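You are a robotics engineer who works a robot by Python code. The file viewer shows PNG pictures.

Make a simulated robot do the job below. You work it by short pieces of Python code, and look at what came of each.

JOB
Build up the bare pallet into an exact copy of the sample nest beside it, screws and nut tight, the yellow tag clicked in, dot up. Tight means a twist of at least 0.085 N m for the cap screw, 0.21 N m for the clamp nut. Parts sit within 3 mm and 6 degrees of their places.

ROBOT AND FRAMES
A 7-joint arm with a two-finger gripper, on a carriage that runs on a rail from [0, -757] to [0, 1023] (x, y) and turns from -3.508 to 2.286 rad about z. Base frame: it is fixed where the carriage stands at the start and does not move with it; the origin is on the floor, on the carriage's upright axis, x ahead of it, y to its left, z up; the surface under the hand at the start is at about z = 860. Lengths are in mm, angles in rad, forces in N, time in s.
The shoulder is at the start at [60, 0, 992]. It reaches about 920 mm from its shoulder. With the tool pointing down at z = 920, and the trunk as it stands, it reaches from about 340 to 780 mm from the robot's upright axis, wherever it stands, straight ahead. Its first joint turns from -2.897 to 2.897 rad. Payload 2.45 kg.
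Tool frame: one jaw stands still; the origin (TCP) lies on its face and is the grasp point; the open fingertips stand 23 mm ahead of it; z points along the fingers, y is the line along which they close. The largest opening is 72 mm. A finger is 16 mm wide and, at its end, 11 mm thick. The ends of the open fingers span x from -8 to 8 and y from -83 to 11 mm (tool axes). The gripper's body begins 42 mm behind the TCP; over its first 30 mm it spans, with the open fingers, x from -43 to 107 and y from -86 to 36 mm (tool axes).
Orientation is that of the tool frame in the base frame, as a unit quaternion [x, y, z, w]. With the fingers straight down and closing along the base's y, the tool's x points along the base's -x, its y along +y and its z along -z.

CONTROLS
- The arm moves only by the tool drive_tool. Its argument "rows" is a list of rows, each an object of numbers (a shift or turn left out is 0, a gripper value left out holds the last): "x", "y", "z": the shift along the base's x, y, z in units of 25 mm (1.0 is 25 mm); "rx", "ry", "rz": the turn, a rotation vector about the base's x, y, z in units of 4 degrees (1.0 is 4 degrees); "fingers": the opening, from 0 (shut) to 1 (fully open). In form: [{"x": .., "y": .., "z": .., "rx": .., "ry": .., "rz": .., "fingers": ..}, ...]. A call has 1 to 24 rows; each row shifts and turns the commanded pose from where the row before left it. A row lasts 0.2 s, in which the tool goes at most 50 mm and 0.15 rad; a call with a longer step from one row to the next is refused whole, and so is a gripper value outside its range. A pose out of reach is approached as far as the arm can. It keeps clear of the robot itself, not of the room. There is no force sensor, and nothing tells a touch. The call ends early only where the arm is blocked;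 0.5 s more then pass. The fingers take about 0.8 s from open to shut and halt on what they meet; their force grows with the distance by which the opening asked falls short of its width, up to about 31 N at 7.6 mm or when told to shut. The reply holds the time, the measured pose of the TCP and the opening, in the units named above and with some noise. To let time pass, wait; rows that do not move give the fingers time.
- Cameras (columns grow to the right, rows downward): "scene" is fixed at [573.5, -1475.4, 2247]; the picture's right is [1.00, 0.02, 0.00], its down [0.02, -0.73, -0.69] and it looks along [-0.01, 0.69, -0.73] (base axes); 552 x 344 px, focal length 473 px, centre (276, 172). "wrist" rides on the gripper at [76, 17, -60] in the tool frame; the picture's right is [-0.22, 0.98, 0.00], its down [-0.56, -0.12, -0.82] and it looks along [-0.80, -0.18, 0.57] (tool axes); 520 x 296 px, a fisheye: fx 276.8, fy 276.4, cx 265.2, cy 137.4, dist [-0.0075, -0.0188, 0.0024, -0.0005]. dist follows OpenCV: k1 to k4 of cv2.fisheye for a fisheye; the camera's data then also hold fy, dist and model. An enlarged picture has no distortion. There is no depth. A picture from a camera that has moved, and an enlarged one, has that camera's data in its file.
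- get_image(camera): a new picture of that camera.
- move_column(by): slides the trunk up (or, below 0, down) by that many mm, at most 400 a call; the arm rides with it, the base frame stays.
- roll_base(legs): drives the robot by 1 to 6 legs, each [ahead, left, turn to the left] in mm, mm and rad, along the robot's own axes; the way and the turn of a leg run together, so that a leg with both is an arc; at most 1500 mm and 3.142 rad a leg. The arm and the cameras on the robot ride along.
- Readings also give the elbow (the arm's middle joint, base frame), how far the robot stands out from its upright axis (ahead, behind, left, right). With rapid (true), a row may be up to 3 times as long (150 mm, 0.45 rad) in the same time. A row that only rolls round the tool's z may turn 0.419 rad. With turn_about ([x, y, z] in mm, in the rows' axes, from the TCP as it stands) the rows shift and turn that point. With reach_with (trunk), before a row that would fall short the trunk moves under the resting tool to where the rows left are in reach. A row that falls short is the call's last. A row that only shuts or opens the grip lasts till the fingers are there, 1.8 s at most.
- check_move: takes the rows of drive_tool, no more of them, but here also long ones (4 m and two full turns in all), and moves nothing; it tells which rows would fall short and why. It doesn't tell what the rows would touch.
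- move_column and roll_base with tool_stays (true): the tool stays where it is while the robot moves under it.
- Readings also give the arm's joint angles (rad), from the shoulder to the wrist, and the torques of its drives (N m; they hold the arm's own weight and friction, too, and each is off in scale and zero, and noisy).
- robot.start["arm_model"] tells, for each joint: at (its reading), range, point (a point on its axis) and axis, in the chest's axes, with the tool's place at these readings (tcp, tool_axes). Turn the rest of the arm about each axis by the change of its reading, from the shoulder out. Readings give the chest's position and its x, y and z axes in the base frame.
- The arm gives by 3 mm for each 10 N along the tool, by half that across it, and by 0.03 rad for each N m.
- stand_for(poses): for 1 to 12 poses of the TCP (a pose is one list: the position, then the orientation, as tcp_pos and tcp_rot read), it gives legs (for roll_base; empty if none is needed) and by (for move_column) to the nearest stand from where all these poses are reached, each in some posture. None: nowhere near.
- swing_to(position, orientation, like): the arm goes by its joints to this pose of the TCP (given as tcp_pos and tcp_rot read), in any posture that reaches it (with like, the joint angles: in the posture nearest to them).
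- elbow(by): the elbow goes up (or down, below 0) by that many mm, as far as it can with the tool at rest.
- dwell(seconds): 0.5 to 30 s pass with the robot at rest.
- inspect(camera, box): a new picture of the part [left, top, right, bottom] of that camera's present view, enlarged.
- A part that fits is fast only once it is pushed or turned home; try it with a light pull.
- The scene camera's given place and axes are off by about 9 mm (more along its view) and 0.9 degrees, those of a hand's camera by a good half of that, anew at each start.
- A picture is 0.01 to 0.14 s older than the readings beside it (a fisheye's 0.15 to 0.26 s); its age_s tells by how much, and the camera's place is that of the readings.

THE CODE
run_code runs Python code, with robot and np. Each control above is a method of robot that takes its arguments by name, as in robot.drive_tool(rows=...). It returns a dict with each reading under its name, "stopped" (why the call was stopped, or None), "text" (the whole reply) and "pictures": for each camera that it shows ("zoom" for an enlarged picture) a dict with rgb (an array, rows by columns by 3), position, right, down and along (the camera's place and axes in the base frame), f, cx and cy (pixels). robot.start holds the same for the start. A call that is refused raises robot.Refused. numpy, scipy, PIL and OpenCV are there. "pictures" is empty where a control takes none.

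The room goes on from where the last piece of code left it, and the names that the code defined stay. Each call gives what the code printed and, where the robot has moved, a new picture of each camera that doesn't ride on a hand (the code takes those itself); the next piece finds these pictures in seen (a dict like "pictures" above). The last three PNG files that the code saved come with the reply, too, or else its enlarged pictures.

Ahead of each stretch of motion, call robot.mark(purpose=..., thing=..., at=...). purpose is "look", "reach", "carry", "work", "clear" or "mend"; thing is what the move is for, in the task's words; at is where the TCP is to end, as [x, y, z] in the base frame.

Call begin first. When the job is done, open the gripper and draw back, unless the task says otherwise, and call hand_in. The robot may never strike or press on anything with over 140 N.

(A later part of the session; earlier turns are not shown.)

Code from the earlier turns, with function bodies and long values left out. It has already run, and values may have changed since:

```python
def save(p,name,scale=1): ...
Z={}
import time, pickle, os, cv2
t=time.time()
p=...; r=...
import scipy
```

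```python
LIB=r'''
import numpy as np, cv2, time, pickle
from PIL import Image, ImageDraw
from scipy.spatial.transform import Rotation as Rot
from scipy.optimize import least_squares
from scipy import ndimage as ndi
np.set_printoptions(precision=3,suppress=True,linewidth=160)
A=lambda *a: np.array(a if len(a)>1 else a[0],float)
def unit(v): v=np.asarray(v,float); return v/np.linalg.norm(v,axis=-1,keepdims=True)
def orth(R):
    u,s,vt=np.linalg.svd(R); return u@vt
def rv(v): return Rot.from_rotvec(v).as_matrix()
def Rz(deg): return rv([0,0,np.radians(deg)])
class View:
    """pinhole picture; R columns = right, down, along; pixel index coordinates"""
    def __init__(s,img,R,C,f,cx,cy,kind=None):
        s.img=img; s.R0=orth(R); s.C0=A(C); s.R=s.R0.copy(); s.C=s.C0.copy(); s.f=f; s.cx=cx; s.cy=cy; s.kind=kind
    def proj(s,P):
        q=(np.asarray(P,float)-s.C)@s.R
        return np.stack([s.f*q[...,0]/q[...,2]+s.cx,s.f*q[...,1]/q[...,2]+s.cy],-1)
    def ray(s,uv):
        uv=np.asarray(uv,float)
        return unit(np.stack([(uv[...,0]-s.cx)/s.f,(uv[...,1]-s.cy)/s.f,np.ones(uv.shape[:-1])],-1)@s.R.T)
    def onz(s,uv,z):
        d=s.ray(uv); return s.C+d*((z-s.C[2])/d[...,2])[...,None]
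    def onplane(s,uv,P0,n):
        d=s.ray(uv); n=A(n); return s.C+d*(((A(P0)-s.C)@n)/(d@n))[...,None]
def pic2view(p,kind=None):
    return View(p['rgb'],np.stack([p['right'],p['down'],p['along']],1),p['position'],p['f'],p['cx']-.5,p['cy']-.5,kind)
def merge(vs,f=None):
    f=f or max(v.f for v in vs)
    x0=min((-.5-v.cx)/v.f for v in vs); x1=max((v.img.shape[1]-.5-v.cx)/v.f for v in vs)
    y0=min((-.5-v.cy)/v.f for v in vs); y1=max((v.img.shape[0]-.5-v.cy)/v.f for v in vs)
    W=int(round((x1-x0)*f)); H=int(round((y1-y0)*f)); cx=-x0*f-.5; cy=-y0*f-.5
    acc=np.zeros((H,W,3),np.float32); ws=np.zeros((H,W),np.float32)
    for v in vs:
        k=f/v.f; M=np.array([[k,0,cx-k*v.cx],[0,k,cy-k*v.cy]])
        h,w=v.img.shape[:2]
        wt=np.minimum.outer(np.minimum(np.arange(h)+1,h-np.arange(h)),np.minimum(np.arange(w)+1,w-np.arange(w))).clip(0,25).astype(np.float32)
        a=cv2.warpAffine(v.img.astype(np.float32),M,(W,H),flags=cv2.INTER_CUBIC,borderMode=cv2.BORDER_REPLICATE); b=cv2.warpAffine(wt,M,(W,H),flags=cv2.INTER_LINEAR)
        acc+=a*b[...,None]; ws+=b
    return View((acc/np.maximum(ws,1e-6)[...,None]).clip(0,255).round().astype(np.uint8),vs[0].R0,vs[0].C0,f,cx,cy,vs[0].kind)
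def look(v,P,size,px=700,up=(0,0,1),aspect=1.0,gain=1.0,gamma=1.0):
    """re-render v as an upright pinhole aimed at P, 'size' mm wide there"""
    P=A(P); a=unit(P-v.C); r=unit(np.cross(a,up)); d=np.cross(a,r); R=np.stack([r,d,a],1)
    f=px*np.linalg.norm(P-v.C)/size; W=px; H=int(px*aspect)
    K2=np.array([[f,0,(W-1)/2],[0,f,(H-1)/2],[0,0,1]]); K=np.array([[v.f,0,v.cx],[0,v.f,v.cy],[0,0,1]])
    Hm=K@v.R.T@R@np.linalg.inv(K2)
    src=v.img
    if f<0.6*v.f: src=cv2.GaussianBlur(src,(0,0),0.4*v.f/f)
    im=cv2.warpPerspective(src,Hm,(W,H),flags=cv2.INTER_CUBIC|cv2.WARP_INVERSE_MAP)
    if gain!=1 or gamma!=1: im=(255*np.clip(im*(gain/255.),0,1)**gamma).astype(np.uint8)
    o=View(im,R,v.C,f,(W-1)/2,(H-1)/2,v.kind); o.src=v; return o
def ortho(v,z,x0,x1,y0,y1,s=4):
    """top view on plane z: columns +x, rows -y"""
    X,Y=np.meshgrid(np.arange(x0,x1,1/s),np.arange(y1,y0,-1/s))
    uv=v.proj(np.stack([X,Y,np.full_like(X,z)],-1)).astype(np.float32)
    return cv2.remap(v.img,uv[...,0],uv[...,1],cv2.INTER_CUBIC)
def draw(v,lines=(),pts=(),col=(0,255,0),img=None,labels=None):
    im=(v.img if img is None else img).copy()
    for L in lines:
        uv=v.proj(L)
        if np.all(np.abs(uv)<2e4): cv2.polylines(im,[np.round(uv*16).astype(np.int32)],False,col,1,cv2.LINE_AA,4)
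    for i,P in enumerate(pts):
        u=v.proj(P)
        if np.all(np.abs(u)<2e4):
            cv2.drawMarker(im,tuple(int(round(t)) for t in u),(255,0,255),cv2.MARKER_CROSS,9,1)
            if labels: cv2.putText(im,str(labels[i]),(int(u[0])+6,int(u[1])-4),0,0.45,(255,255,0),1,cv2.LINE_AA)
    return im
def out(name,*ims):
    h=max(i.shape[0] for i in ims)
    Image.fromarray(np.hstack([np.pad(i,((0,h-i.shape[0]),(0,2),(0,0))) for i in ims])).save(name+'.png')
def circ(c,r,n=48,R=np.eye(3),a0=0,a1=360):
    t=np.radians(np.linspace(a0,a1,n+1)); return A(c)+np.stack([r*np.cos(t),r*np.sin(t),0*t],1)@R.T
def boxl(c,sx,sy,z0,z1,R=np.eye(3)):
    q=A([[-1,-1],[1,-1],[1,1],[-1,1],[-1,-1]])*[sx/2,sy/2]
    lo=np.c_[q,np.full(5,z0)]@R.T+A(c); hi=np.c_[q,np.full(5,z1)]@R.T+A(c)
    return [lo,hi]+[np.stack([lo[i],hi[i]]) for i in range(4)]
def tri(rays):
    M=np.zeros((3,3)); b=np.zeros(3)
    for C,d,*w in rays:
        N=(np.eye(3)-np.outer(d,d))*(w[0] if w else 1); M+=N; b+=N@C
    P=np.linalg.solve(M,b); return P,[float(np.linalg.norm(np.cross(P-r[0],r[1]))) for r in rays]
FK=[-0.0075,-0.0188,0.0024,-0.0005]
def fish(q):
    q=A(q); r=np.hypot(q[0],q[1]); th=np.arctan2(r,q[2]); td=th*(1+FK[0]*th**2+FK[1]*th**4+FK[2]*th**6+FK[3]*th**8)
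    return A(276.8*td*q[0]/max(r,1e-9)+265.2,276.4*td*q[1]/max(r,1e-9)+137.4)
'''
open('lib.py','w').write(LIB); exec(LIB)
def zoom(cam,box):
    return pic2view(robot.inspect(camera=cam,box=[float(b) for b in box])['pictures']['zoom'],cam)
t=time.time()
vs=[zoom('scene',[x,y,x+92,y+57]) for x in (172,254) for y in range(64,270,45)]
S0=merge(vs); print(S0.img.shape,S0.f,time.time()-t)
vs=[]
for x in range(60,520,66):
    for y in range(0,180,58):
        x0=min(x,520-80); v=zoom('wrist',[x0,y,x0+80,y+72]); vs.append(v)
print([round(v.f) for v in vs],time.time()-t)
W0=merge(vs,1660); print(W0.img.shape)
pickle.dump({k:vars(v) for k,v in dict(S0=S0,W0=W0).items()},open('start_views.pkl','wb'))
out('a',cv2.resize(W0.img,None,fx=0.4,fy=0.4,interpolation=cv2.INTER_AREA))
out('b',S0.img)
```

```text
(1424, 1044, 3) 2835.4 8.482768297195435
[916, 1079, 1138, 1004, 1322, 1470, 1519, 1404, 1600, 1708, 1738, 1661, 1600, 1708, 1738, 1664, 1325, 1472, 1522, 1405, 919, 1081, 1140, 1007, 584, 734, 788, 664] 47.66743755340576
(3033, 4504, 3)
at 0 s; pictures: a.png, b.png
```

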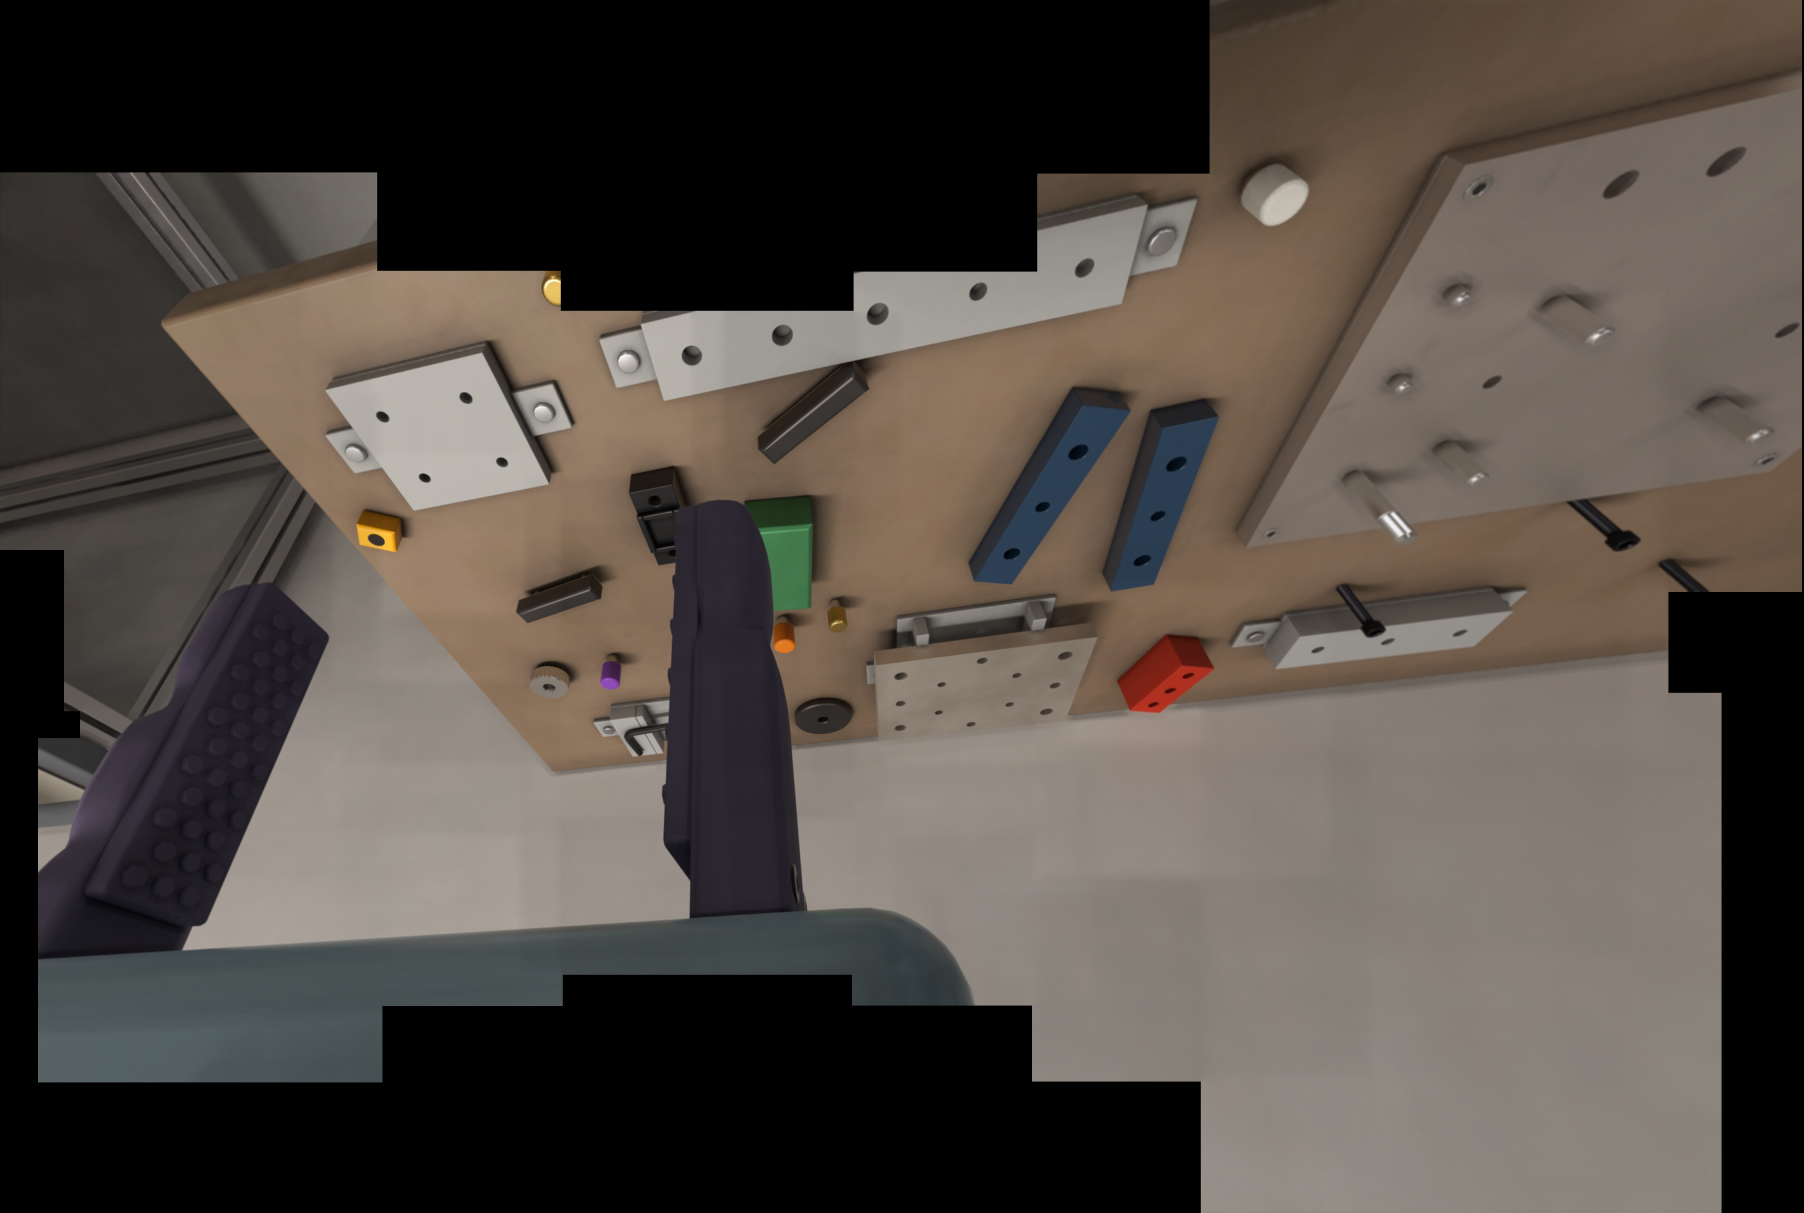

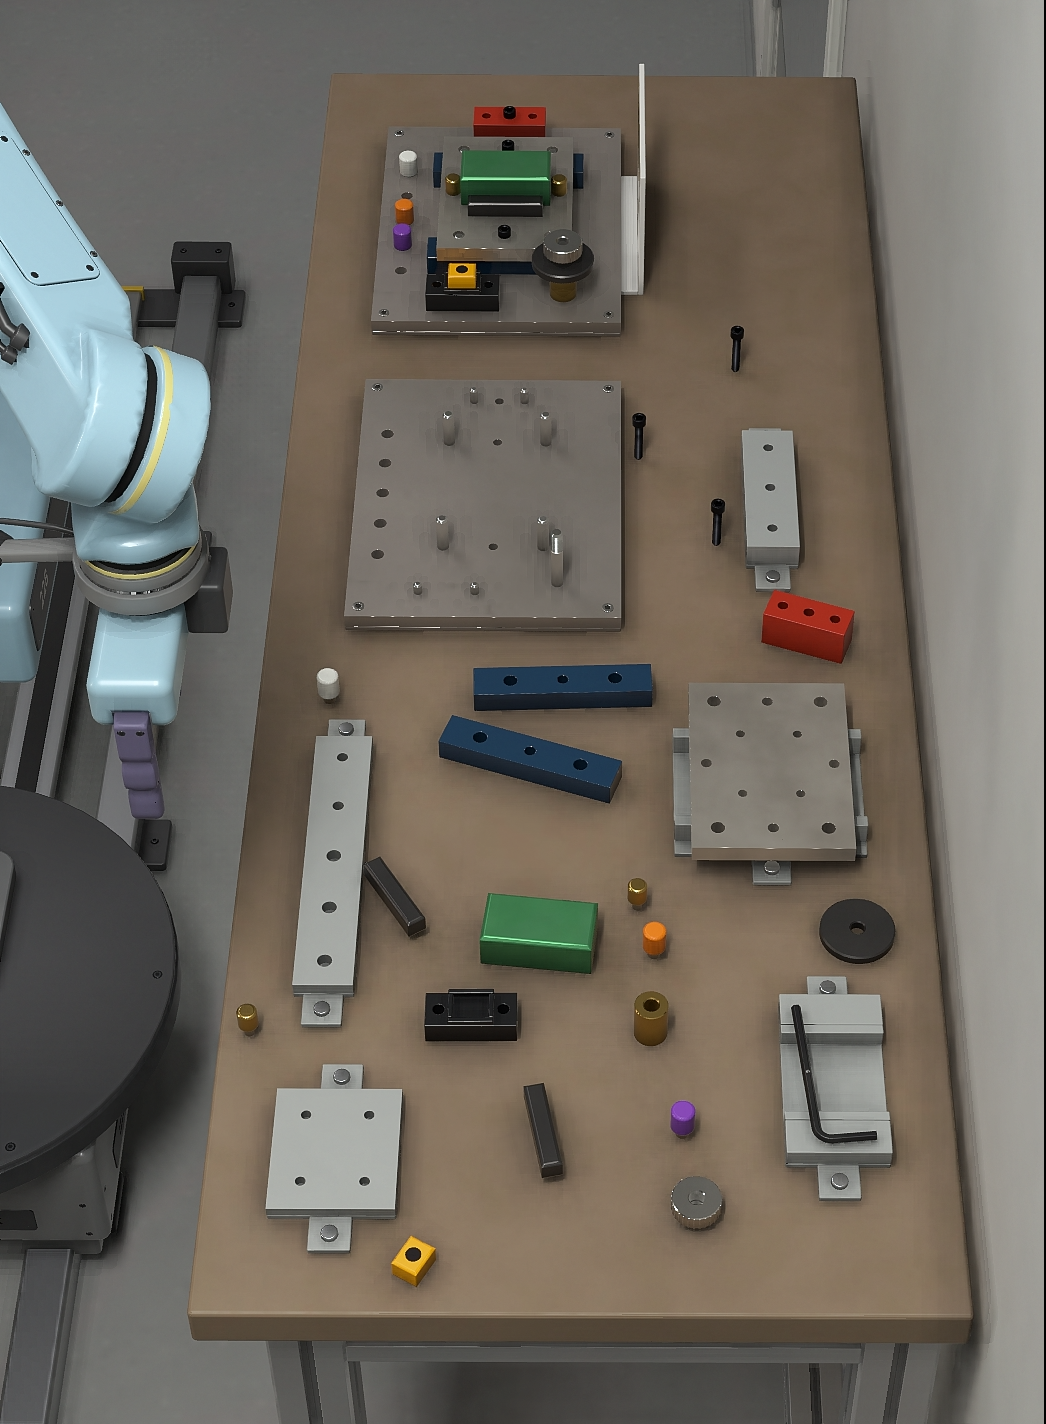

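```python
LIB2=r'''
def gray(v):
    if not hasattr(v,'_g'): v._g=v.img.astype(np.float32)
    return v._g
def samp(v,uv):
    uv=np.asarray(uv,np.float32); sh=uv.shape[:-1]
    g=gray(v); u=uv.reshape(-1,2)
    return np.stack([ndi.map_coordinates(g[...,c],[u[:,1],u[:,0]],order=1,mode='nearest') for c in range(3)],-1).reshape(sh+(3,))
def fitcirc(v,P,r,rng=0.45,fixr=False,sign=1,it=3,a0=0,a1=360,R=np.eye(3)):
    """circle in the plane through P (normal R[:,2]); returns centre, radius, rms. sign=1: darker inside"""
    P=A(P).copy(); t=np.radians(np.linspace(a0,a1,60,endpoint=False)); D2=np.stack([np.cos(t),np.sin(t)],1); D=D2@R[:,:2].T
    for k in range(it):
        w=r*rng*(1 if k==0 else 0.6)
        s=np.linspace(r-w,r+w,61)
        I=samp(v,v.proj(P+D[:,None]*s[None,:,None]))
        pxmm=np.linalg.norm(v.proj(P+D*r*1.01)-v.proj(P+D*r),axis=1).mean()/(r*.01)
        G=ndi.gaussian_filter1d(I,max(0.8/pxmm/(s[1]-s[0]),1),axis=1,order=1,mode='nearest')
        G=G.sum(-1)*sign if sign else np.linalg.norm(G,axis=-1)
        j=G.argmax(1); g=G.max(1); ok=(j>0)&(j<60)&(g>0.25*np.median(g))
        if ok.sum()<6: return P,r,9.
        pts=D2*s[j][:,None]
        f=lambda x:(np.linalg.norm(pts[ok]-x[:2],axis=1)-(r if fixr else x[2]))
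        so=least_squares(f,[0,0,r],loss='cauchy',f_scale=0.4/pxmm)
        P=P+R[:,:2]@so.x[:2]
        if not fixr: r=so.x[2]
    return P,r,float(np.median(np.abs(so.fun)))
'''
open('lib.py','a').write(LIB2); exec(LIB2)
cor={
'sq':[((306,1114),(465,398)),((369,1114),(502,462)),((300,1181),(382,416)),((364,1181),(424,477))],
'lg':[((324,960),(691,355)),((329,907),(782,335)),((333,855),(877,314)),((338,805),(978,291)),((342,757),(1084,268))],
'rA':[((480,737),(1078,452)),((530,750),(1042,507)),((580,764),(1011,553))],
'rB':[((510,680),(1176,464)),((562,679),(1157,516)),((615,678),(1142,560))],
'dk':[((717,827),(900,676)),((773,827),(900,703)),((828,827),(899,728)),((742,793),(941,684)),((800,793),(938,712)),((706,763),(982,660)),((834,763),(971,724)),((740,733),(1016,675)),((797,733),(1009,704)),((713,701),(1065,656)),((767,701),(1055,685)),((820,701),(1046,711))],
'rd':[((782,605),(1188,675)),((808,612),(1170,690)),((835,619),(1153,704))],
'sh':[((772,527),(1317,650)),((770,487),(1387,641)),((768,447),(1459,633))],
'pl':[((377,554),(1620,184)),((380,523),(1726,161)),((493,546),(1491,382)),((497,442),(1787,330))],
'tg':[((413,1254),(376,540))]}
OB=[]
for g,L in cor.items():
    for i,(a,b) in enumerate(L):
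        b=(A(b)+.5)*2.5-.5
        P,e=tri([(S0.C,S0.ray(a)),(W0.C,W0.ray(b))])
        Ps,rs,es=fitcirc(S0,S0.onz(a,P[2]),3.6,0.6); Pw,rw,ew=fitcirc(W0,W0.onz(b,P[2]),3.6,0.6)
        OB.append((g,i,S0.proj(Ps),W0.proj(Pw),P))
        print(g,i,P,np.round(e[0],1),'r %.2f %.2f e %.2f %.2f'%(rs,rw,es,ew))
```

```text
sq 0 [ 388.472 -552.31   896.794] 18.2 r 2.88 2.64 e 0.04 0.00
sq 1 [ 422.394 -551.349  897.349] 16.8 r 2.88 2.64 e 0.04 0.00
sq 2 [ 389.894 -594.815  892.371] 18.7 r 2.91 2.68 e 0.07 0.00
sq 3 [ 423.92  -593.943  893.287] 17.4 r 2.93 2.66 e 0.04 0.03
lg 0 [ 386.678 -452.473  911.357] 15.7 r 4.39 3.87 e 0.05 0.01
lg 1 [ 385.031 -417.839  917.724] 14.3 r 4.37 3.79 e 0.05 0.00
lg 2 [ 382.854 -385.122  925.855] 12.5 r 4.34 3.66 e 0.05 0.00
lg 3 [ 381.178 -353.632  933.486] 10.2 r 3.34 2.73 e 0.04 0.00
lg 4 [ 379.399 -324.241  941.913] 7.7 r 3.31 2.62 e 0.04 0.03
rA 0 [ 459.894 -302.885  932.519] 3.0 r 4.32 3.55 e 0.05 0.04
rA 1 [ 490.998 -309.296  927.754] 2.6 r 3.39 2.87 e 0.08 0.03
rA 2 [ 522.142 -316.553  923.241] 2.3 r 4.32 3.67 e 0.08 0.04
rB 0 [ 475.436 -260.789  934.85 ] 0.4 r 4.26 3.48 e 0.10 0.04
rB 1 [ 507.918 -256.224  930.709] 1.1 r 3.34 2.78 e 0.13 0.07
rB 2 [ 541.285 -251.15   926.299] 1.5 r 4.32 3.62 e 0.10 0.05
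dk 0 [ 607.136 -368.905  928.015] 2.8 r 4.28 3.75 e 0.05 0.00
dk 1 [ 640.823 -367.626  926.276] 2.1 r 3.37 2.96 e 0.08 0.04
dk 2 [ 673.944 -367.27   925.736] 1.4 r 4.24 3.74 e 0.08 0.04
dk 3 [ 621.907 -343.59   928.576] 1.5 r 2.78 2.42 e 0.05 0.03
dk 4 [ 657.226 -342.548  927.235] 0.8 r 2.79 2.42 e 0.05 0.03
dk 5 [ 599.622 -322.319  930.765] 0.9 r 3.32 2.84 e 0.04 0.03
dk 6 [ 678.414 -319.283  927.489] 0.3 r 3.28 2.84 e 0.07 0.03
dk 7 [ 620.295 -299.803  931.448] 0.7 r 2.76 2.39 e 0.07 0.03
dk 8 [ 655.732 -298.095  929.715] 1.2 r 2.78 2.41 e 0.04 0.03
dk 9 [ 603.379 -276.484  934.248] 1.2 r 4.19 3.65 e 0.09 0.04
dk 10 [ 637.236 -274.229  931.72 ] 1.8 r 3.33 2.89 e 0.08 0.03
dk 11 [ 670.546 -272.582  930.006] 2.3 r 4.24 3.70 e 0.05 0.04
rd 0 [ 648.029 -194.409  931.365] 5.4 r 3.33 2.78 e 0.08 0.07
rd 1 [ 664.77  -198.899  930.203] 5.2 r 3.42 2.87 e 0.08 0.07
rd 2 [ 682.132 -203.173  928.743] 5.0 r 3.31 2.85 e 0.08 0.07
sh 0 [ 643.304 -124.436  929.374] 8.5 r 3.38 2.80 e 0.04 0.04
sh 1 [643.034 -88.1   929.74 ] 9.9 r 3.43 2.79 e 0.08 0.10
sh 2 [642.851 -51.958 930.949] 11.6 r 3.38 2.75 e 0.08 0.07
pl 0 [ 387.161 -185.591  960.172] 7.7 r 4.13 3.02 e 0.05 0.04
pl 1 [ 387.755 -159.005  959.122] 10.0 r 4.15 3.04 e 0.05 0.04
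pl 2 [ 459.888 -158.859  942.116] 8.1 r 3.01 2.35 e 0.07 0.03
pl 3 [460.613 -65.851 941.83 ] 13.9 r 2.97 2.34 e 0.10 0.04
tg 0 [ 454.418 -640.611  893.827] 17.0 r 4.44 4.19 e 0.06 0.05
at 0 s; pictures: none, as the robot has not moved
```

```python
groups=list(cor.keys())
def setpose(v,x): v.C=v.C0+x[:3]; v.R=rv(x[3:6])@v.R0
def res(x):
    setpose(S0,x[:6]); setpose(W0,x[6:12]); z=dict(zip(groups,x[12:]))
    r=[]
    for g,i,a,b,P in OB:
        r+=list((S0.onz(a,z[g])-W0.onz(b,z[g]))[:2]/0.12)
    r+=list(x[:3]/9)+list(x[3:6]/0.012)+list(x[6:9]/3.5)+list(x[9:12]/0.007)
    return np.array(r)
x0=np.r_[np.zeros(12),np.full(len(groups),880.)]
so=least_squares(res,x0,x_scale='jac',loss='soft_l1'); x=so.x; r=res(x)
print(x[:6],x[6:12],dict(zip(groups,x[12:].round(2))),np.sqrt(np.mean(r[:-12]**2))*.12)
z=dict(zip(groups,x[12:]))
for g,i,a,b,P in OB:
    Ps,rs,es=fitcirc(S0,S0.onz(a,z[g]),3.6,0.6); Pw,rw,ew=fitcirc(W0,W0.onz(b,z[g]),3.6,0.6)
    print(g,i,Pw,(Ps-Pw)[:2],'r %.2f %.2f'%(rs,rw))
```

```text
[11.1    2.444 -0.348 -0.009 -0.01  -0.021] [-1.109 -0.359  0.053 -0.002  0.01  -0.001] {'sq': np.float64(870.31), 'lg': np.float64(871.74), 'rA': np.float64(875.14), 'rB': np.float64(875.18), 'dk': np.float64(891.33), 'rd': np.float64(887.21), 'sh': np.float64(881.08), 'pl': np.float64(873.4), 'tg': np.float64(873.53)} 0.04274927401112806
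sq 0 [ 414.752 -559.555  870.307] [-0.012 -0.017] r 2.90 2.89
sq 1 [ 450.993 -559.473  870.307] [-0.037  0.012] r 2.91 2.88
sq 2 [ 414.85  -603.847  870.307] [-0.026 -0.014] r 2.93 2.88
sq 3 [ 451.061 -603.769  870.307] [0.026 0.003] r 2.95 2.86
lg 0 [ 417.597 -450.841  871.742] [-0.02  -0.061] r 4.46 4.46
lg 1 [ 417.503 -410.61   871.742] [ 0.043 -0.008] r 4.46 4.47
lg 2 [ 417.455 -370.377  871.742] [-0.004  0.071] r 4.46 4.46
lg 3 [ 417.39  -330.15   871.742] [0.024 0.008] r 3.45 3.45
lg 4 [ 417.364 -289.886  871.742] [-0.012  0.074] r 3.43 3.43
rA 0 [ 504.794 -275.272  875.137] [-0.059  0.04 ] r 4.45 4.38
rA 1 [ 537.039 -286.502  875.137] [0.055 0.071] r 3.49 3.46
rA 2 [ 569.285 -297.748  875.137] [0.058 0.045] r 4.42 4.34
rB 0 [ 522.863 -225.799  875.177] [-0.042 -0.083] r 4.39 4.33
rB 1 [ 556.998 -224.375  875.177] [-0.012 -0.093] r 3.43 3.40
rB 2 [ 591.242 -222.954  875.177] [-0.012 -0.041] r 4.42 4.35
dk 0 [ 654.973 -361.914  891.331] [0.047 0.048] r 4.34 4.26
dk 1 [ 689.243 -361.831  891.331] [-0.006 -0.028] r 3.42 3.33
dk 2 [ 723.471 -361.803  891.331] [-0.043 -0.008] r 4.30 4.18
dk 3 [ 671.08  -334.185  891.331] [-0.034 -0.013] r 2.83 2.75
dk 4 [ 707.337 -334.129  891.331] [-0.069 -0.001] r 2.84 2.73
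dk 5 [ 648.804 -309.608  891.331] [0.074 0.09 ] r 3.37 3.25
dk 6 [ 729.437 -309.43   891.331] [-0.056 -0.062] r 3.33 3.20
dk 7 [ 670.88  -284.918  891.331] [0.099 0.046] r 2.81 2.75
dk 8 [ 707.294 -284.771  891.331] [-0.074 -0.07 ] r 2.83 2.74
dk 9 [ 654.772 -257.271  891.331] [-0.031 -0.006] r 4.27 4.24
dk 10 [ 689.006 -257.184  891.331] [ 0.005 -0.06 ] r 3.39 3.32
dk 11 [ 723.215 -257.114  891.331] [ 0.04  -0.077] r 4.32 4.21
rd 0 [ 702.609 -167.693  887.213] [0.036 0.051] r 3.40 3.25
rd 1 [ 719.728 -173.849  887.213] [-0.043  0.041] r 3.50 3.33
rd 2 [ 736.764 -179.978  887.213] [-0.021  0.011] r 3.37 3.28
sh 0 [698.768 -88.224 881.084] [0.005 0.025] r 3.46 3.31
sh 1 [698.651 -47.984 881.084] [0.025 0.009] r 3.50 3.30
sh 2 [698.644  -7.745 881.084] [0.006 0.015] r 3.46 3.27
pl 0 [ 429.15  -108.69   873.403] [-0.053 -0.075] r 4.34 4.27
pl 1 [429.057 -78.545 873.403] [ 0.035 -0.008] r 4.35 4.30
pl 2 [ 507.606 -100.598  873.403] [ 0.043 -0.03 ] r 3.12 3.04
pl 3 [507.425   4.017 873.403] [-0.028 -0.024] r 3.07 3.04
tg 0 [ 481.166 -652.477  873.528] [0.02  0.013] r 4.47 4.47
at 0 s; pictures: none, as the robot has not moved
```

```python
idx={(g,i):k for k,(g,i,*_) in enumerate(OB)}
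dist=[(('lg',0),('lg',4),160),(('sh',0),('sh',2),80),(('dk',0),('dk',9),104),(('dk',2),('dk',11),104),(('dk',0),('dk',2),68),(('pl',2),('pl',3),104),(('rA',0),('rA',2),68),(('rB',0),('rB',2),68)]
def res2(x):
    r=list(res(x)); z=dict(zip(groups,x[12:]))
    P={(g,i):(S0.onz(a,z[g])+W0.onz(b,z[g]))/2 for g,i,a,b,_ in OB}
    for a,b,d in dist: r.append((np.linalg.norm(P[a]-P[b])-d)/0.05)
    r.append((P['lg',0][0]-P['lg',4][0])/0.03); r.append((P['sh',0][0]-P['sh',2][0])/0.05); r.append((P['pl',2][0]-P['pl',3][0])/0.05)
    return np.array(r)
so=least_squares(res2,x,x_scale='jac',loss='soft_l1'); x=so.x; r=res2(x); print(r[-11:]*.05)
print(x[:6],x[6:12],dict(zip(groups,x[12:].round(2).tolist())))
z=dict(zip(groups,x[12:])); XS0=x.copy()
HP={(g,i):(S0.onz(a,z[g])+W0.onz(b,z[g]))/2 for g,i,a,b,_ in OB}
LIB3=r'''
def seg(a,b,step=1.0,trim=0.08):
    a=A(a);b=A(b); n=12; t=np.linspace(trim,1-trim,n)[:,None]
    return a+(b-a)*t, np.tile(unit(b-a),(n,1))
def arc(c,r,R,a0,a1,n=24):
    t=np.radians(np.linspace(a0,a1,n,endpoint=False)+(a1-a0)/n/2)
    return A(c)+np.stack([r*np.cos(t),r*np.sin(t),0*t],1)@R.T, np.stack([-np.sin(t),np.cos(t),0*t],1)@R.T
def box_edges(C,c,R,sx,sy,z0,z1,ref=None,which='tvb'):
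    """visible edges of a box as seen from C; ref=(c,R) fixes the visibility"""
    c=A(c); q=A([[-1,-1],[1,-1],[1,1],[-1,1]])*[sx/2,sy/2]; N=A([[0,-1,0],[1,0,0],[0,1,0],[-1,0,0]])
    lo=np.c_[q,np.full(4,z0)]@R.T+c; hi=np.c_[q,np.full(4,z1)]@R.T+c
    vis=ref if ref is not None else [(N[i]@R.T)@unit(C-hi[i])>0.0 for i in range(4)]
    E=[]
    for i in range(4):
        if 't' in which: E.append(seg(hi[i],hi[(i+1)%4]))
        if vis[i] and 'b' in which: E.append(seg(lo[i],lo[(i+1)%4]))
        if (vis[i] or vis[i-1]) and 'v' in which: E.append(seg(lo[i],hi[i],trim=.2))
    return E
def cyl_edges(C,c,R,r,z0,z1,which='tvb',trim=.2):
    c=A(c); d=(C-c)@R; ph=np.degrees(np.arctan2(d[1],d[0])); al=np.degrees(np.arccos(min(r/np.hypot(d[0],d[1]),1)))
    E=[]
    if 't' in which: E.append(arc(c+R[:,2]*z1,r,R,ph+al,ph+360-al,16))
    if 'f' in which: E.append(arc(c+R[:,2]*z1,r,R,ph-al,ph+al,16))
    if 'b' in which: E.append(arc(c+R[:,2]*z0,r,R,ph-al,ph+al,16))
    if 'l' in which: E.append(arc(c+R[:,2]*z0,r,R,ph+al,ph+360-al,16))
    if 'v' in which:
        for s in(-1,1):
            a=np.radians(ph+s*al); o=c+R@A(r*np.cos(a),r*np.sin(a),0)
            E.append(seg(o+R[:,2]*z0,o+R[:,2]*z1,trim=trim))
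    return E
def cat(E): return np.vstack([e[0] for e in E]),np.vstack([e[1] for e in E])
def efit(model,x0,views,rngs=(1.5,0.8,0.5),prior=None,mask=None,thr=1.0,verbose=False):
    """model(x,view)->edges. rngs: search half-widths in mm. prior: sigmas on x (0 = fixed)"""
    x=A(x0).copy(); x0=x.copy(); pr=np.full(len(x),1e3) if prior is None else A(prior); fr=pr>0
    for rng in rngs:
        obs=[]
        for v in views:
            P,T=cat(model(x,v)); uv=v.proj(P); t=unit(v.proj(P+T*.01)-uv); n=np.c_[-t[:,1],t[:,0]]
            pm=v.f/np.linalg.norm((P-v.C),axis=1)
            w=np.maximum(rng*pm,2.5); s=np.linspace(-1,1,41)
            I=samp(v,uv[:,None]+n[:,None]*(s[None]*w[:,None])[...,None])
            for k in(-1,1): I=I+samp(v,uv[:,None]+t[:,None]*k*1.2+n[:,None]*(s[None]*w[:,None])[...,None])
            I/=3; stp=w.mean()/20
            G=np.linalg.norm(ndi.gaussian_filter1d(I,max(0.9/stp,0.8),axis=1,order=1,mode='nearest'),axis=-1)/stp
            j=(G*(1-0.3*s**2)).argmax(1); g=G[np.arange(len(j)),j]
            jj=j.clip(1,39); a,b,c=[G[np.arange(len(j)),jj+k] for k in(-1,0,1)]; dj=np.clip(0.5*(a-c)/np.minimum(a-2*b+c,-1e-6),-1,1)
            H,W=v.img.shape[:2]
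            ok=(j>1)&(j<39)&(g>thr)&(uv[:,0]>3)&(uv[:,1]>3)&(uv[:,0]<W-4)&(uv[:,1]<H-4)&(I.sum(-1).min(1)>0)
            if mask is not None: ok&=mask(v,P,uv)
            obs.append((v,ok,uv+n*((j+dj-20)/20*w)[:,None],n,pm,np.minimum(g/4,1)))
        def f(y):
            xx=x.copy(); xx[fr]=y; r=[]
            for v,ok,tg,n,pm,wt in obs:
                P,T=cat(model(xx,v))
                if len(P)!=len(ok): r.append(np.full(ok.sum(),50.)); continue
                r.append((((v.proj(P)-tg)*n).sum(1)*wt/np.maximum(0.4,0.04*pm))[ok])
            return np.r_[np.concatenate(r),(y-x0[fr])/pr[fr]]
        so=least_squares(f,x[fr],loss='cauchy',f_scale=max(1.,rng*1.5)); x[fr]=so.x
    if verbose: print('  n',[int(o[1].sum()) for o in obs],'of',[len(o[1]) for o in obs],'med',np.median(np.abs(so.fun)).round(2))
    return x
def dots(lv,E,img=None,col=(0,255,0)):
    im=(lv.img if img is None else img).copy()
    for u in lv.proj(cat(E)[0]):
        if np.all(np.abs(u)<2e4): cv2.circle(im,(int(round(u[0]*16)),int(round(u[1]*16))),14,col,-1,cv2.LINE_AA,4)
    return im
I3=np.eye(3)
mbox=lambda x,v: box_edges(v.C,[x[0],x[1],0],Rz(x[2]),x[3],x[4],x[5],x[6])
'''
open('lib.py','a').write(LIB3); exec(LIB3)
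def yaw(a,b): d=HP[b]-HP[a]; return np.degrees(np.arctan2(d[1],d[0]))
ims=[]; BX={}
init={'rA':[*HP['rA',1][:2],yaw(('rA',0),('rA',2)),116,22,z['rA']-16,z['rA']],
'rB':[*HP['rB',1][:2],yaw(('rB',0),('rB',2)),116,22,z['rB']-16,z['rB']],
'dk':[*((HP['dk',1]+HP['dk',10])/2)[:2],0,100,136,z['dk']-12,z['dk']],
'rd':[*HP['rd',1][:2],yaw(('rd',0),('rd',2)),56,20,z['rd']-28,z['rd']]}
for k,x0 in init.items():
    BX[k]=efit(mbox,x0,[S0,W0],(4,3,1.5,.8),verbose=True); print(k,BX[k])
    c=[*BX[k][:2],BX[k][6]-8]; s=max(BX[k][3:5])*1.3
    ims.append(np.vstack([dots(look(v,c,s,400,aspect=.8),mbox(BX[k],v)) for v in(S0,W0)]))
out('a',*ims)
```

```text
[ 0.025 -0.005 -0.019  0.014  0.014 -0.014 -0.082  0.014 -0.016 -0.     0.065]
[ 7.847  7.883 -6.658 -0.009 -0.01  -0.023] [-0.925 -0.928  0.832 -0.002  0.01  -0.003] {'sq': 872.85, 'lg': 874.31, 'rA': 877.64, 'rB': 877.7, 'dk': 893.72, 'rd': 889.64, 'sh': 883.56, 'pl': 875.95, 'tg': 876.03}
  n [108, 108] of [108, 108] med 0.42
rA [ 535.82  -288.021  -19.262  115.577   23.637  861.711  877.393]
  n [84, 108] of [84, 108] med 0.38
rB [ 555.647 -226.505    2.472  115.666   23.702  862.217  877.484]
  n [108, 108] of [108, 108] med 0.37
dk [ 686.819 -311.246   -0.003  100.101  136.014  881.715  893.656]
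  n [108, 108] of [108, 108] med 0.41
rd [ 717.47  -176.304  -20.001   55.61    23.488  861.844  889.361]
at 0 s; pictures: a.png
```

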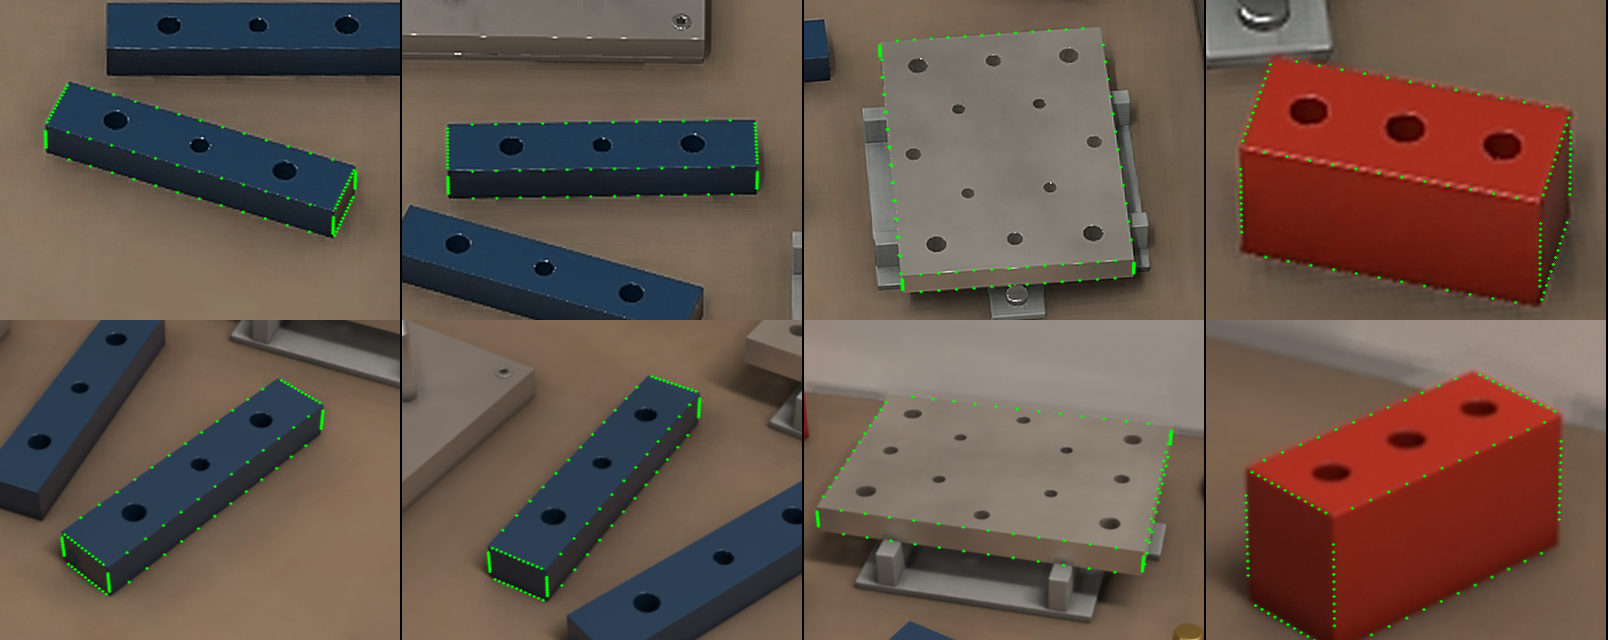

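```python
DZ=-1.68
for v in(S0,W0): v.C=v.C+[0,0,DZ]
for k in HP: HP[k]=HP[k]+[0,0,DZ]
for k in BX: BX[k][5:7]+=DZ
def T2(a,b): return tri([(S0.C,S0.ray(a)),(W0.C,W0.ray((A(b)+.5)*2.5-.5))])
tops={'white':((328,677),(1281,199)),'purple':((683,1111),(610,681)),'orange':((655,931),(784,645)),'pin1':((637,885),(838,625)),'pin2':((246,1011),(556,291)),
'nut':((697,1197),(549,686)),'washer':((857,927),(823,719)),'scrA':((718,503),(1374,632)),'scrB':((639,417),(1627,545)),'stud':((556,534),(1406,537)),
'dw00':((441,520),(1603,339)),'dw10':((542,521),(1479,480)),'dw11':((545,416),(1761,436)),'h0':((417,585),(1463,299)),'h1':((474,586),(1404,387)),
'rail1':((395,893),(816,419)),'rail2':((543,1124),(560,605))}
TP={}
for k,(a,b) in tops.items():
    P,e=T2(a,b); TP[k]=P; print(k,P,round(e[0],1))
ims=[]
for k in ['white','purple','orange','pin1','nut','washer','scrA']:
    ims.append(np.vstack([look(v,TP[k]-[0,0,(TP[k][2]-860)/2],55,230,aspect=1.1,gain=1.3,gamma=.8).img for v in(S0,W0)]))
out('a',*ims)
ims=[]
for P in [TP['rail1'],TP['rail2'],HP['tg',0],S0.onz((471,1008),878)]:
    ims.append(np.vstack([look(v,P-[0,0,8],75,400,aspect=.8,gain=1.4,gamma=.6).img for v in(S0,W0)]))
out('b',*ims)
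```

```text
white [ 404.079 -231.138  881.034] 0.5
purple [ 628.693 -563.619  882.311] 0.3
orange [ 613.891 -436.78   883.212] 0.3
pin1 [ 603.333 -400.574  881.428] 0.3
pin2 [ 375.043 -495.649  882.47 ] 0.0
nut [ 635.862 -614.873  873.897] 0.3
washer [ 736.943 -420.048  866.501] 0.1
scrA [659.573 -85.169 898.515] 0.3
scrB [606.316   0.593 899.102] 0.2
stud [ 550.629 -137.21   920.119] 0.1
dw00 [ 472.559 -104.565  901.514] 0.9
dw10 [ 540.47  -103.787  900.168] 0.8
dw11 [540.565   0.607 899.878] 0.5
h0 [ 457.686 -146.36   880.884] 0.4
h1 [ 495.718 -146.425  880.433] 0.5
rail1 [ 457.096 -401.504  875.255] 1.0
rail2 [ 549.724 -569.356  877.973] 0.3
at 0 s; pictures: a.png, b.png
```

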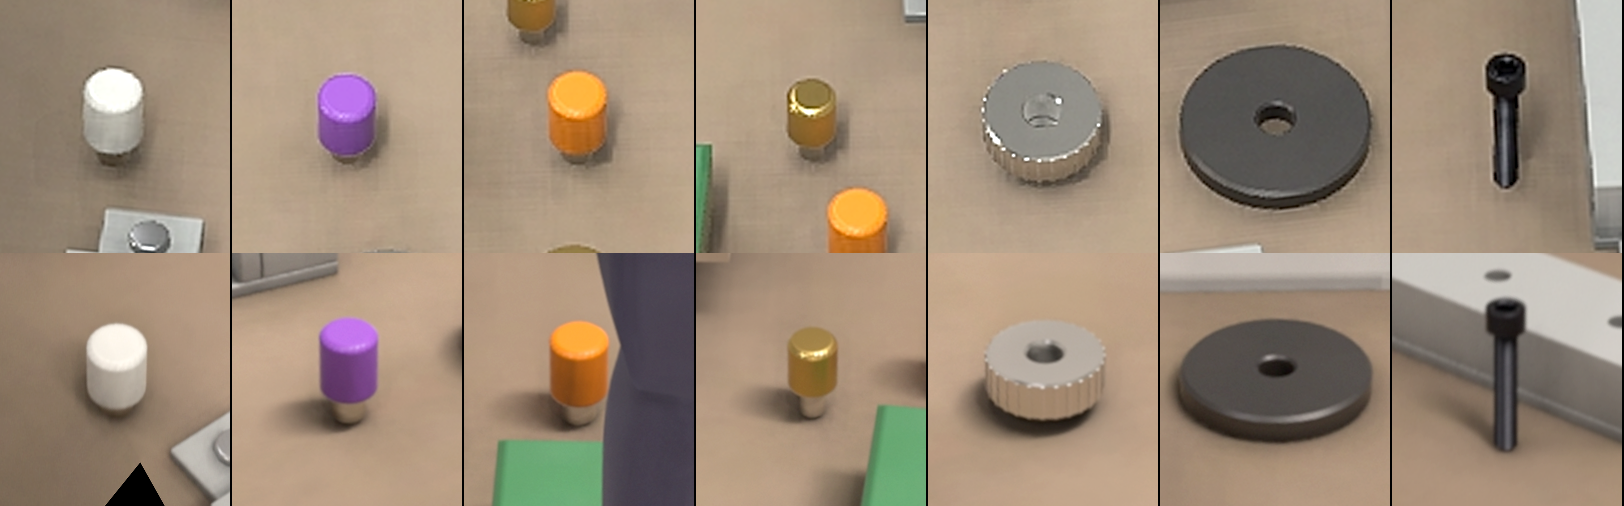

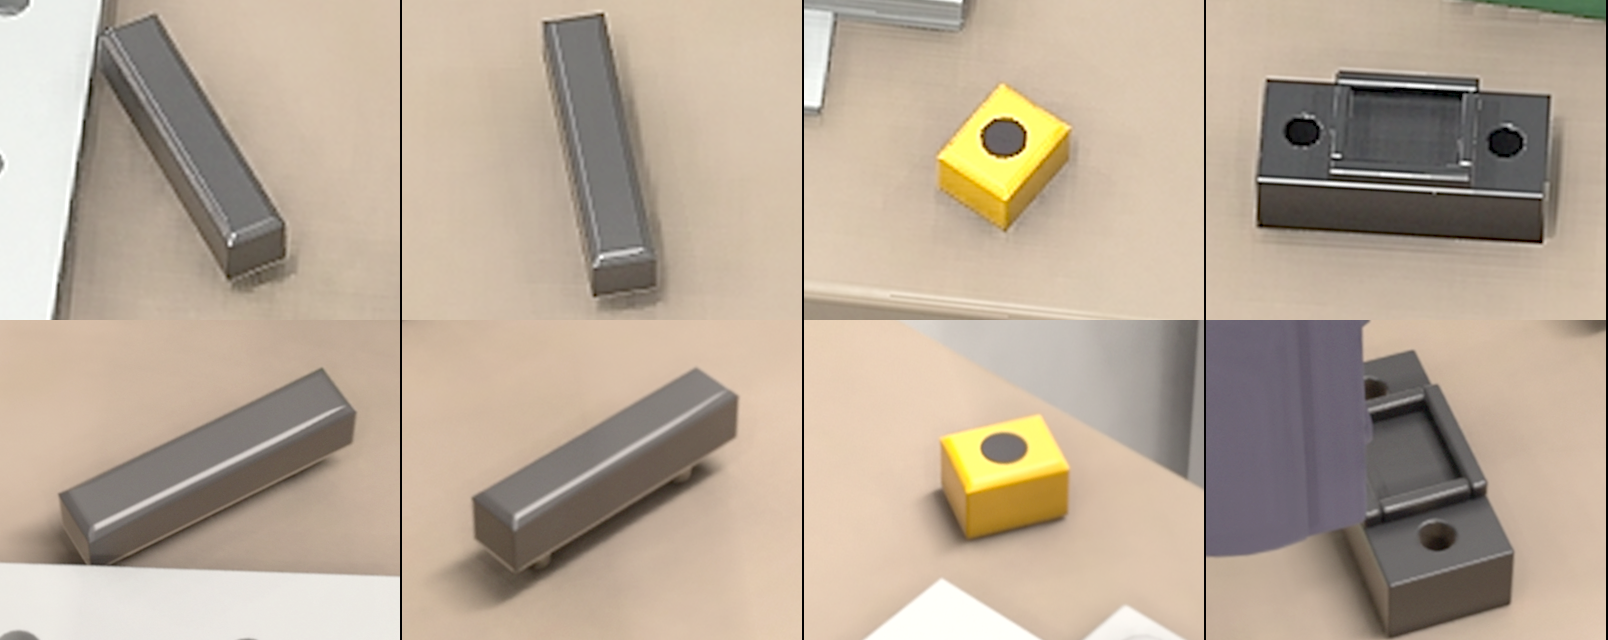

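```python
CY={}
def mcyl(w): return lambda x,v: cyl_edges(v.C,[x[0],x[1],0],I3,x[2],x[3],x[4],w)
ini={'white':(7,868,882),'purple':(7,868,882),'orange':(7,868,882),'pin1':(6,868,881),'pin2':(6,868,881),'nut':(14,862,873),'washer':(22.5,860,866),'scrA':(4.5,893,899),'scrB':(4.5,893,899)}
TP['spacer']=S0.onz((651,1004),892); ini['spacer']=(10,860,892)
TP['scrC']=S0.onz((737,330),899); ini['scrC']=(4.5,893,899)
ims=[]
for k,i0 in ini.items():
    vs=[S0] if k in('spacer','scrC','pin2') else [S0,W0]
    pr=None
    if k=='spacer': pr=[9,9,9,0,9]
    if k=='scrC': i0=CY['scrA'][2:]; pr=[9,9,0,0,0]
    if k=='pin2': i0=CY['pin1'][2:]; pr=[9,9,0,0,0]; TP[k]=S0.onz((246,1011),i0[2])
    CY[k]=efit(mcyl('tvb'),[*TP[k][:2],*i0],vs,(2.5,1.5,.8,.6),prior=pr); print(k,CY[k])
    ims.append(np.vstack([dots(look(v,[*CY[k][:2],CY[k][3:5].mean()],max(28,CY[k][2]*(2.4 if k!='spacer' else 4.5)),150,aspect=1.1),mcyl('tvb')(CY[k],v)) for v in(S0,W0)]))
out('a',*ims)
# boxes
def ang(a,b,z): d=S0.onz(b,z)-S0.onz(a,z); return np.degrees(np.arctan2(d[1],d[0]))
ini={'rail1':[*S0.onz((395,892),876)[:2],ang((374,862),(416,921),876),56,10,866,876],
'rail2':[*S0.onz((543,1124),876)[:2],ang((534,1085),(552,1164),876),56,10,866,876],
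'tag':[*HP['tg',0][:2],ang((393,1262),(415,1239),874),21,17,860,874.3],
'holder':[*S0.onz((471,1008),876)[:2],0,54,24,860,876],
'green':[*S0.onz((540,919),886)[:2],ang((485,896),(597,903),886),66,38,860,886]}
ims=[]
for k,x0 in ini.items():
    vs=[S0,W0] if k not in('green','holder') else [S0]
    BX[k]=efit(mbox,x0,vs,(4,3,1.5,.8),prior=[9,9,9,9,9,0 if k in('green','holder','tag') else 9,9]); print(k,BX[k])
    c=[*BX[k][:2],BX[k][6]-8]; s=max(BX[k][3:5])*1.4
    ims.append(np.vstack([dots(look(v,c,s,320,aspect=.9,gamma=.7),mbox(BX[k],v),col=(255,0,0)) for v in(S0,W0)]))
out('b',*ims)
```

```text
white [ 403.721 -232.264    7.03   869.547  884.138]
purple [ 628.616 -564.018    6.795  869.044  884.132]
orange [ 613.481 -436.707    6.762  869.053  884.096]
pin1 [ 603.394 -400.963    5.839  870.153  881.951]
pin2 [ 374.954 -495.324    5.839  870.153  881.951]
nut [ 635.674 -615.386   13.941  859.947  874.721]
washer [ 736.804 -419.677   23.471  860.704  865.966]
scrA [659.279 -85.083   4.606 893.138 898.741]
scrB [606.169   0.609   4.663 893.23  898.762]
spacer [ 611.095 -493.191    9.912  860.     887.278]
scrC [677.479  94.596   4.606 893.138 898.741]
rail1 [ 455.578 -403.19   -57.69    56.024   11.745  868.573  878.871]
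rail2 [ 549.048 -570.425  -77.95    55.507   11.778  868.576  878.708]
tag [ 479.645 -651.902   59.735   19.778   15.919  860.     873.087]
holder [ 505.329 -488.153    0.705   53.722   23.819  860.     874.789]
green [ 544.562 -431.418   -6.542   66.617   32.021  860.     888.391]
at 0 s; pictures: a.png, b.png
```

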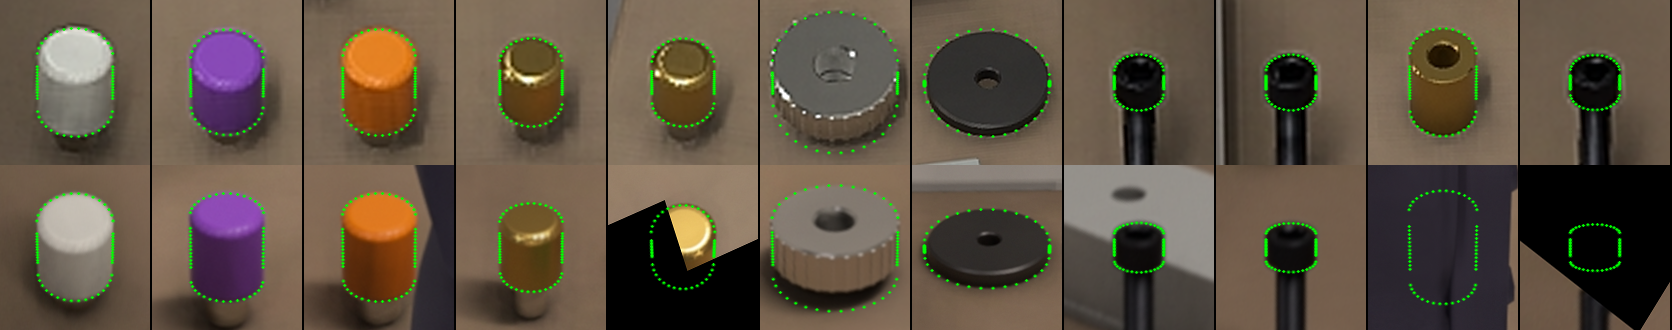

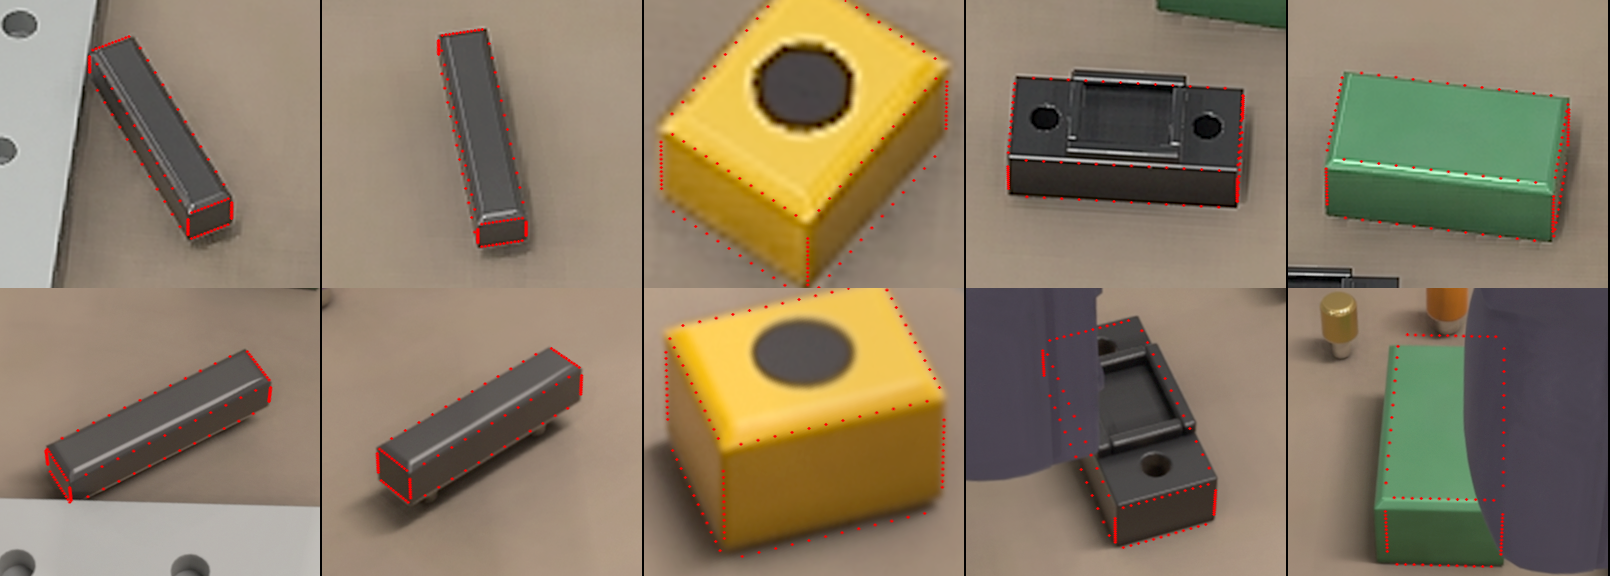

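```python
ZP=874.25
def hS(uv,z,r,**k): return fitcirc(S0,S0.onz(uv,z),r,**k)
PH=[hS(u,ZP,4.25)[0] for u in[(377,554),(380,523),(382,492),(385,463),(387,433)]]
print(np.array(PH)); 
SH=[hS(u,ZP,3)[0] for u in[(493,546),(497,442),(499,401)]]; print(np.array(SH))
PC=(SH[0]+SH[1])/2; print('deck centre',PC)
mp=lambda x,v: box_edges(v.C,[x[0],x[1],0],Rz(x[2]),x[3],x[4],x[5],x[6],which='t')
for nm,c in(('bare',((346,617),(622,617),(621,381),(366,380))),('sample',((372,321),(621,321),(621,128),(389,127)))):
    Q=np.array([S0.onz(u,ZP) for u in c]); print(nm,Q[:,:2].round(1).tolist())
    BX[nm]=efit(mp,[*Q.mean(0)[:2],0,np.ptp(Q[:,0]),np.ptp(Q[:,1]),860,ZP],[S0],(2,1),prior=[9,9,9,9,9,0,0]); print(BX[nm])
SO=np.r_[BX['sample'][:2]-BX['bare'][:2],0]; print('offset',SO)
print('free peg holes',[hS(u,ZP,4.25)[0]-SO for u in[(400,270)]])
def nest(c,v):
    c=A(c[0],c[1],0); E=[]
    for s in(-1,1):
        E+=box_edges(v.C,c+[0,52*s,0],I3,116,24,ZP,ZP+16)
        E+=box_edges(v.C,c+[0,24.5*s,0],I3,56,12,ZP+28,ZP+39)
        E+=cyl_edges(v.C,c+[40*s,0,0],I3,6,ZP+28,ZP+41)
        E+=cyl_edges(v.C,c+[0,52*s,0],I3,4.7,ZP+28,ZP+34)
    E+=box_edges(v.C,c,I3,100,136,ZP+16,ZP+28)+box_edges(v.C,c,I3,67,36,ZP+28,ZP+51)
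    r=c+(SH[2]-PC); E+=box_edges(v.C,r,I3,56,24,ZP,ZP+28)+cyl_edges(v.C,r,I3,4.7,ZP+28,ZP+34)
    h=c+A(476.7,-146.4,0)-[PC[0],PC[1],0]; E+=box_edges(v.C,h,I3,54,24,ZP,ZP+16)
    s=c+A(550.6,-137.2,0)-[PC[0],PC[1],0]; E+=cyl_edges(v.C,s,I3,10,ZP,ZP+28)+cyl_edges(v.C,s,I3,23.5,ZP+28,ZP+34)+cyl_edges(v.C,s,I3,14,ZP+37,ZP+49)
    for i in(1,2,4): E+=cyl_edges(v.C,c+PH[i]-PC,I3,7,ZP,ZP+15)
    return E
vs=[zoom('scene',[215,72,307,129]) for i in range(4)]; SS=merge(vs); SS.R=S0.R; SS.C=S0.C
lv=look(SS,PC+SO+[0,0,20],240,800,aspect=.9,gain=1.3,gamma=.8)
out('a',lv.img,dots(lv,nest(PC+SO,SS)))
```

```text
[[ 428.666 -111.309  874.25 ]
 [ 428.71   -81.28   874.25 ]
 [ 428.685  -51.314  874.25 ]
 [ 428.634  -21.233  874.25 ]
 [ 428.655    8.673  874.25 ]]
[[ 506.754 -103.363  874.25 ]
 [ 506.656    0.644  874.25 ]
 [ 506.662   43.677  874.25 ]]
deck centre [506.705 -51.359 874.25 ]
bare [[411.5, -170.4], [594.6, -169.0], [594.0, 65.8], [410.4, 65.1]]
[501.696 -51.366  -0.012 184.037 236.283 860.    874.25 ]
sample [[410.9, 130.2], [594.1, 132.0], [594.2, 366.2], [410.4, 365.4]]
[501.837 248.705   0.098 184.468 236.651 860.    874.25 ]
offset [  0.141 300.071   0.   ]
free peg holes [array([ 428.512, -111.336,  874.25 ])]
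at 0 s; pictures: a.png
```

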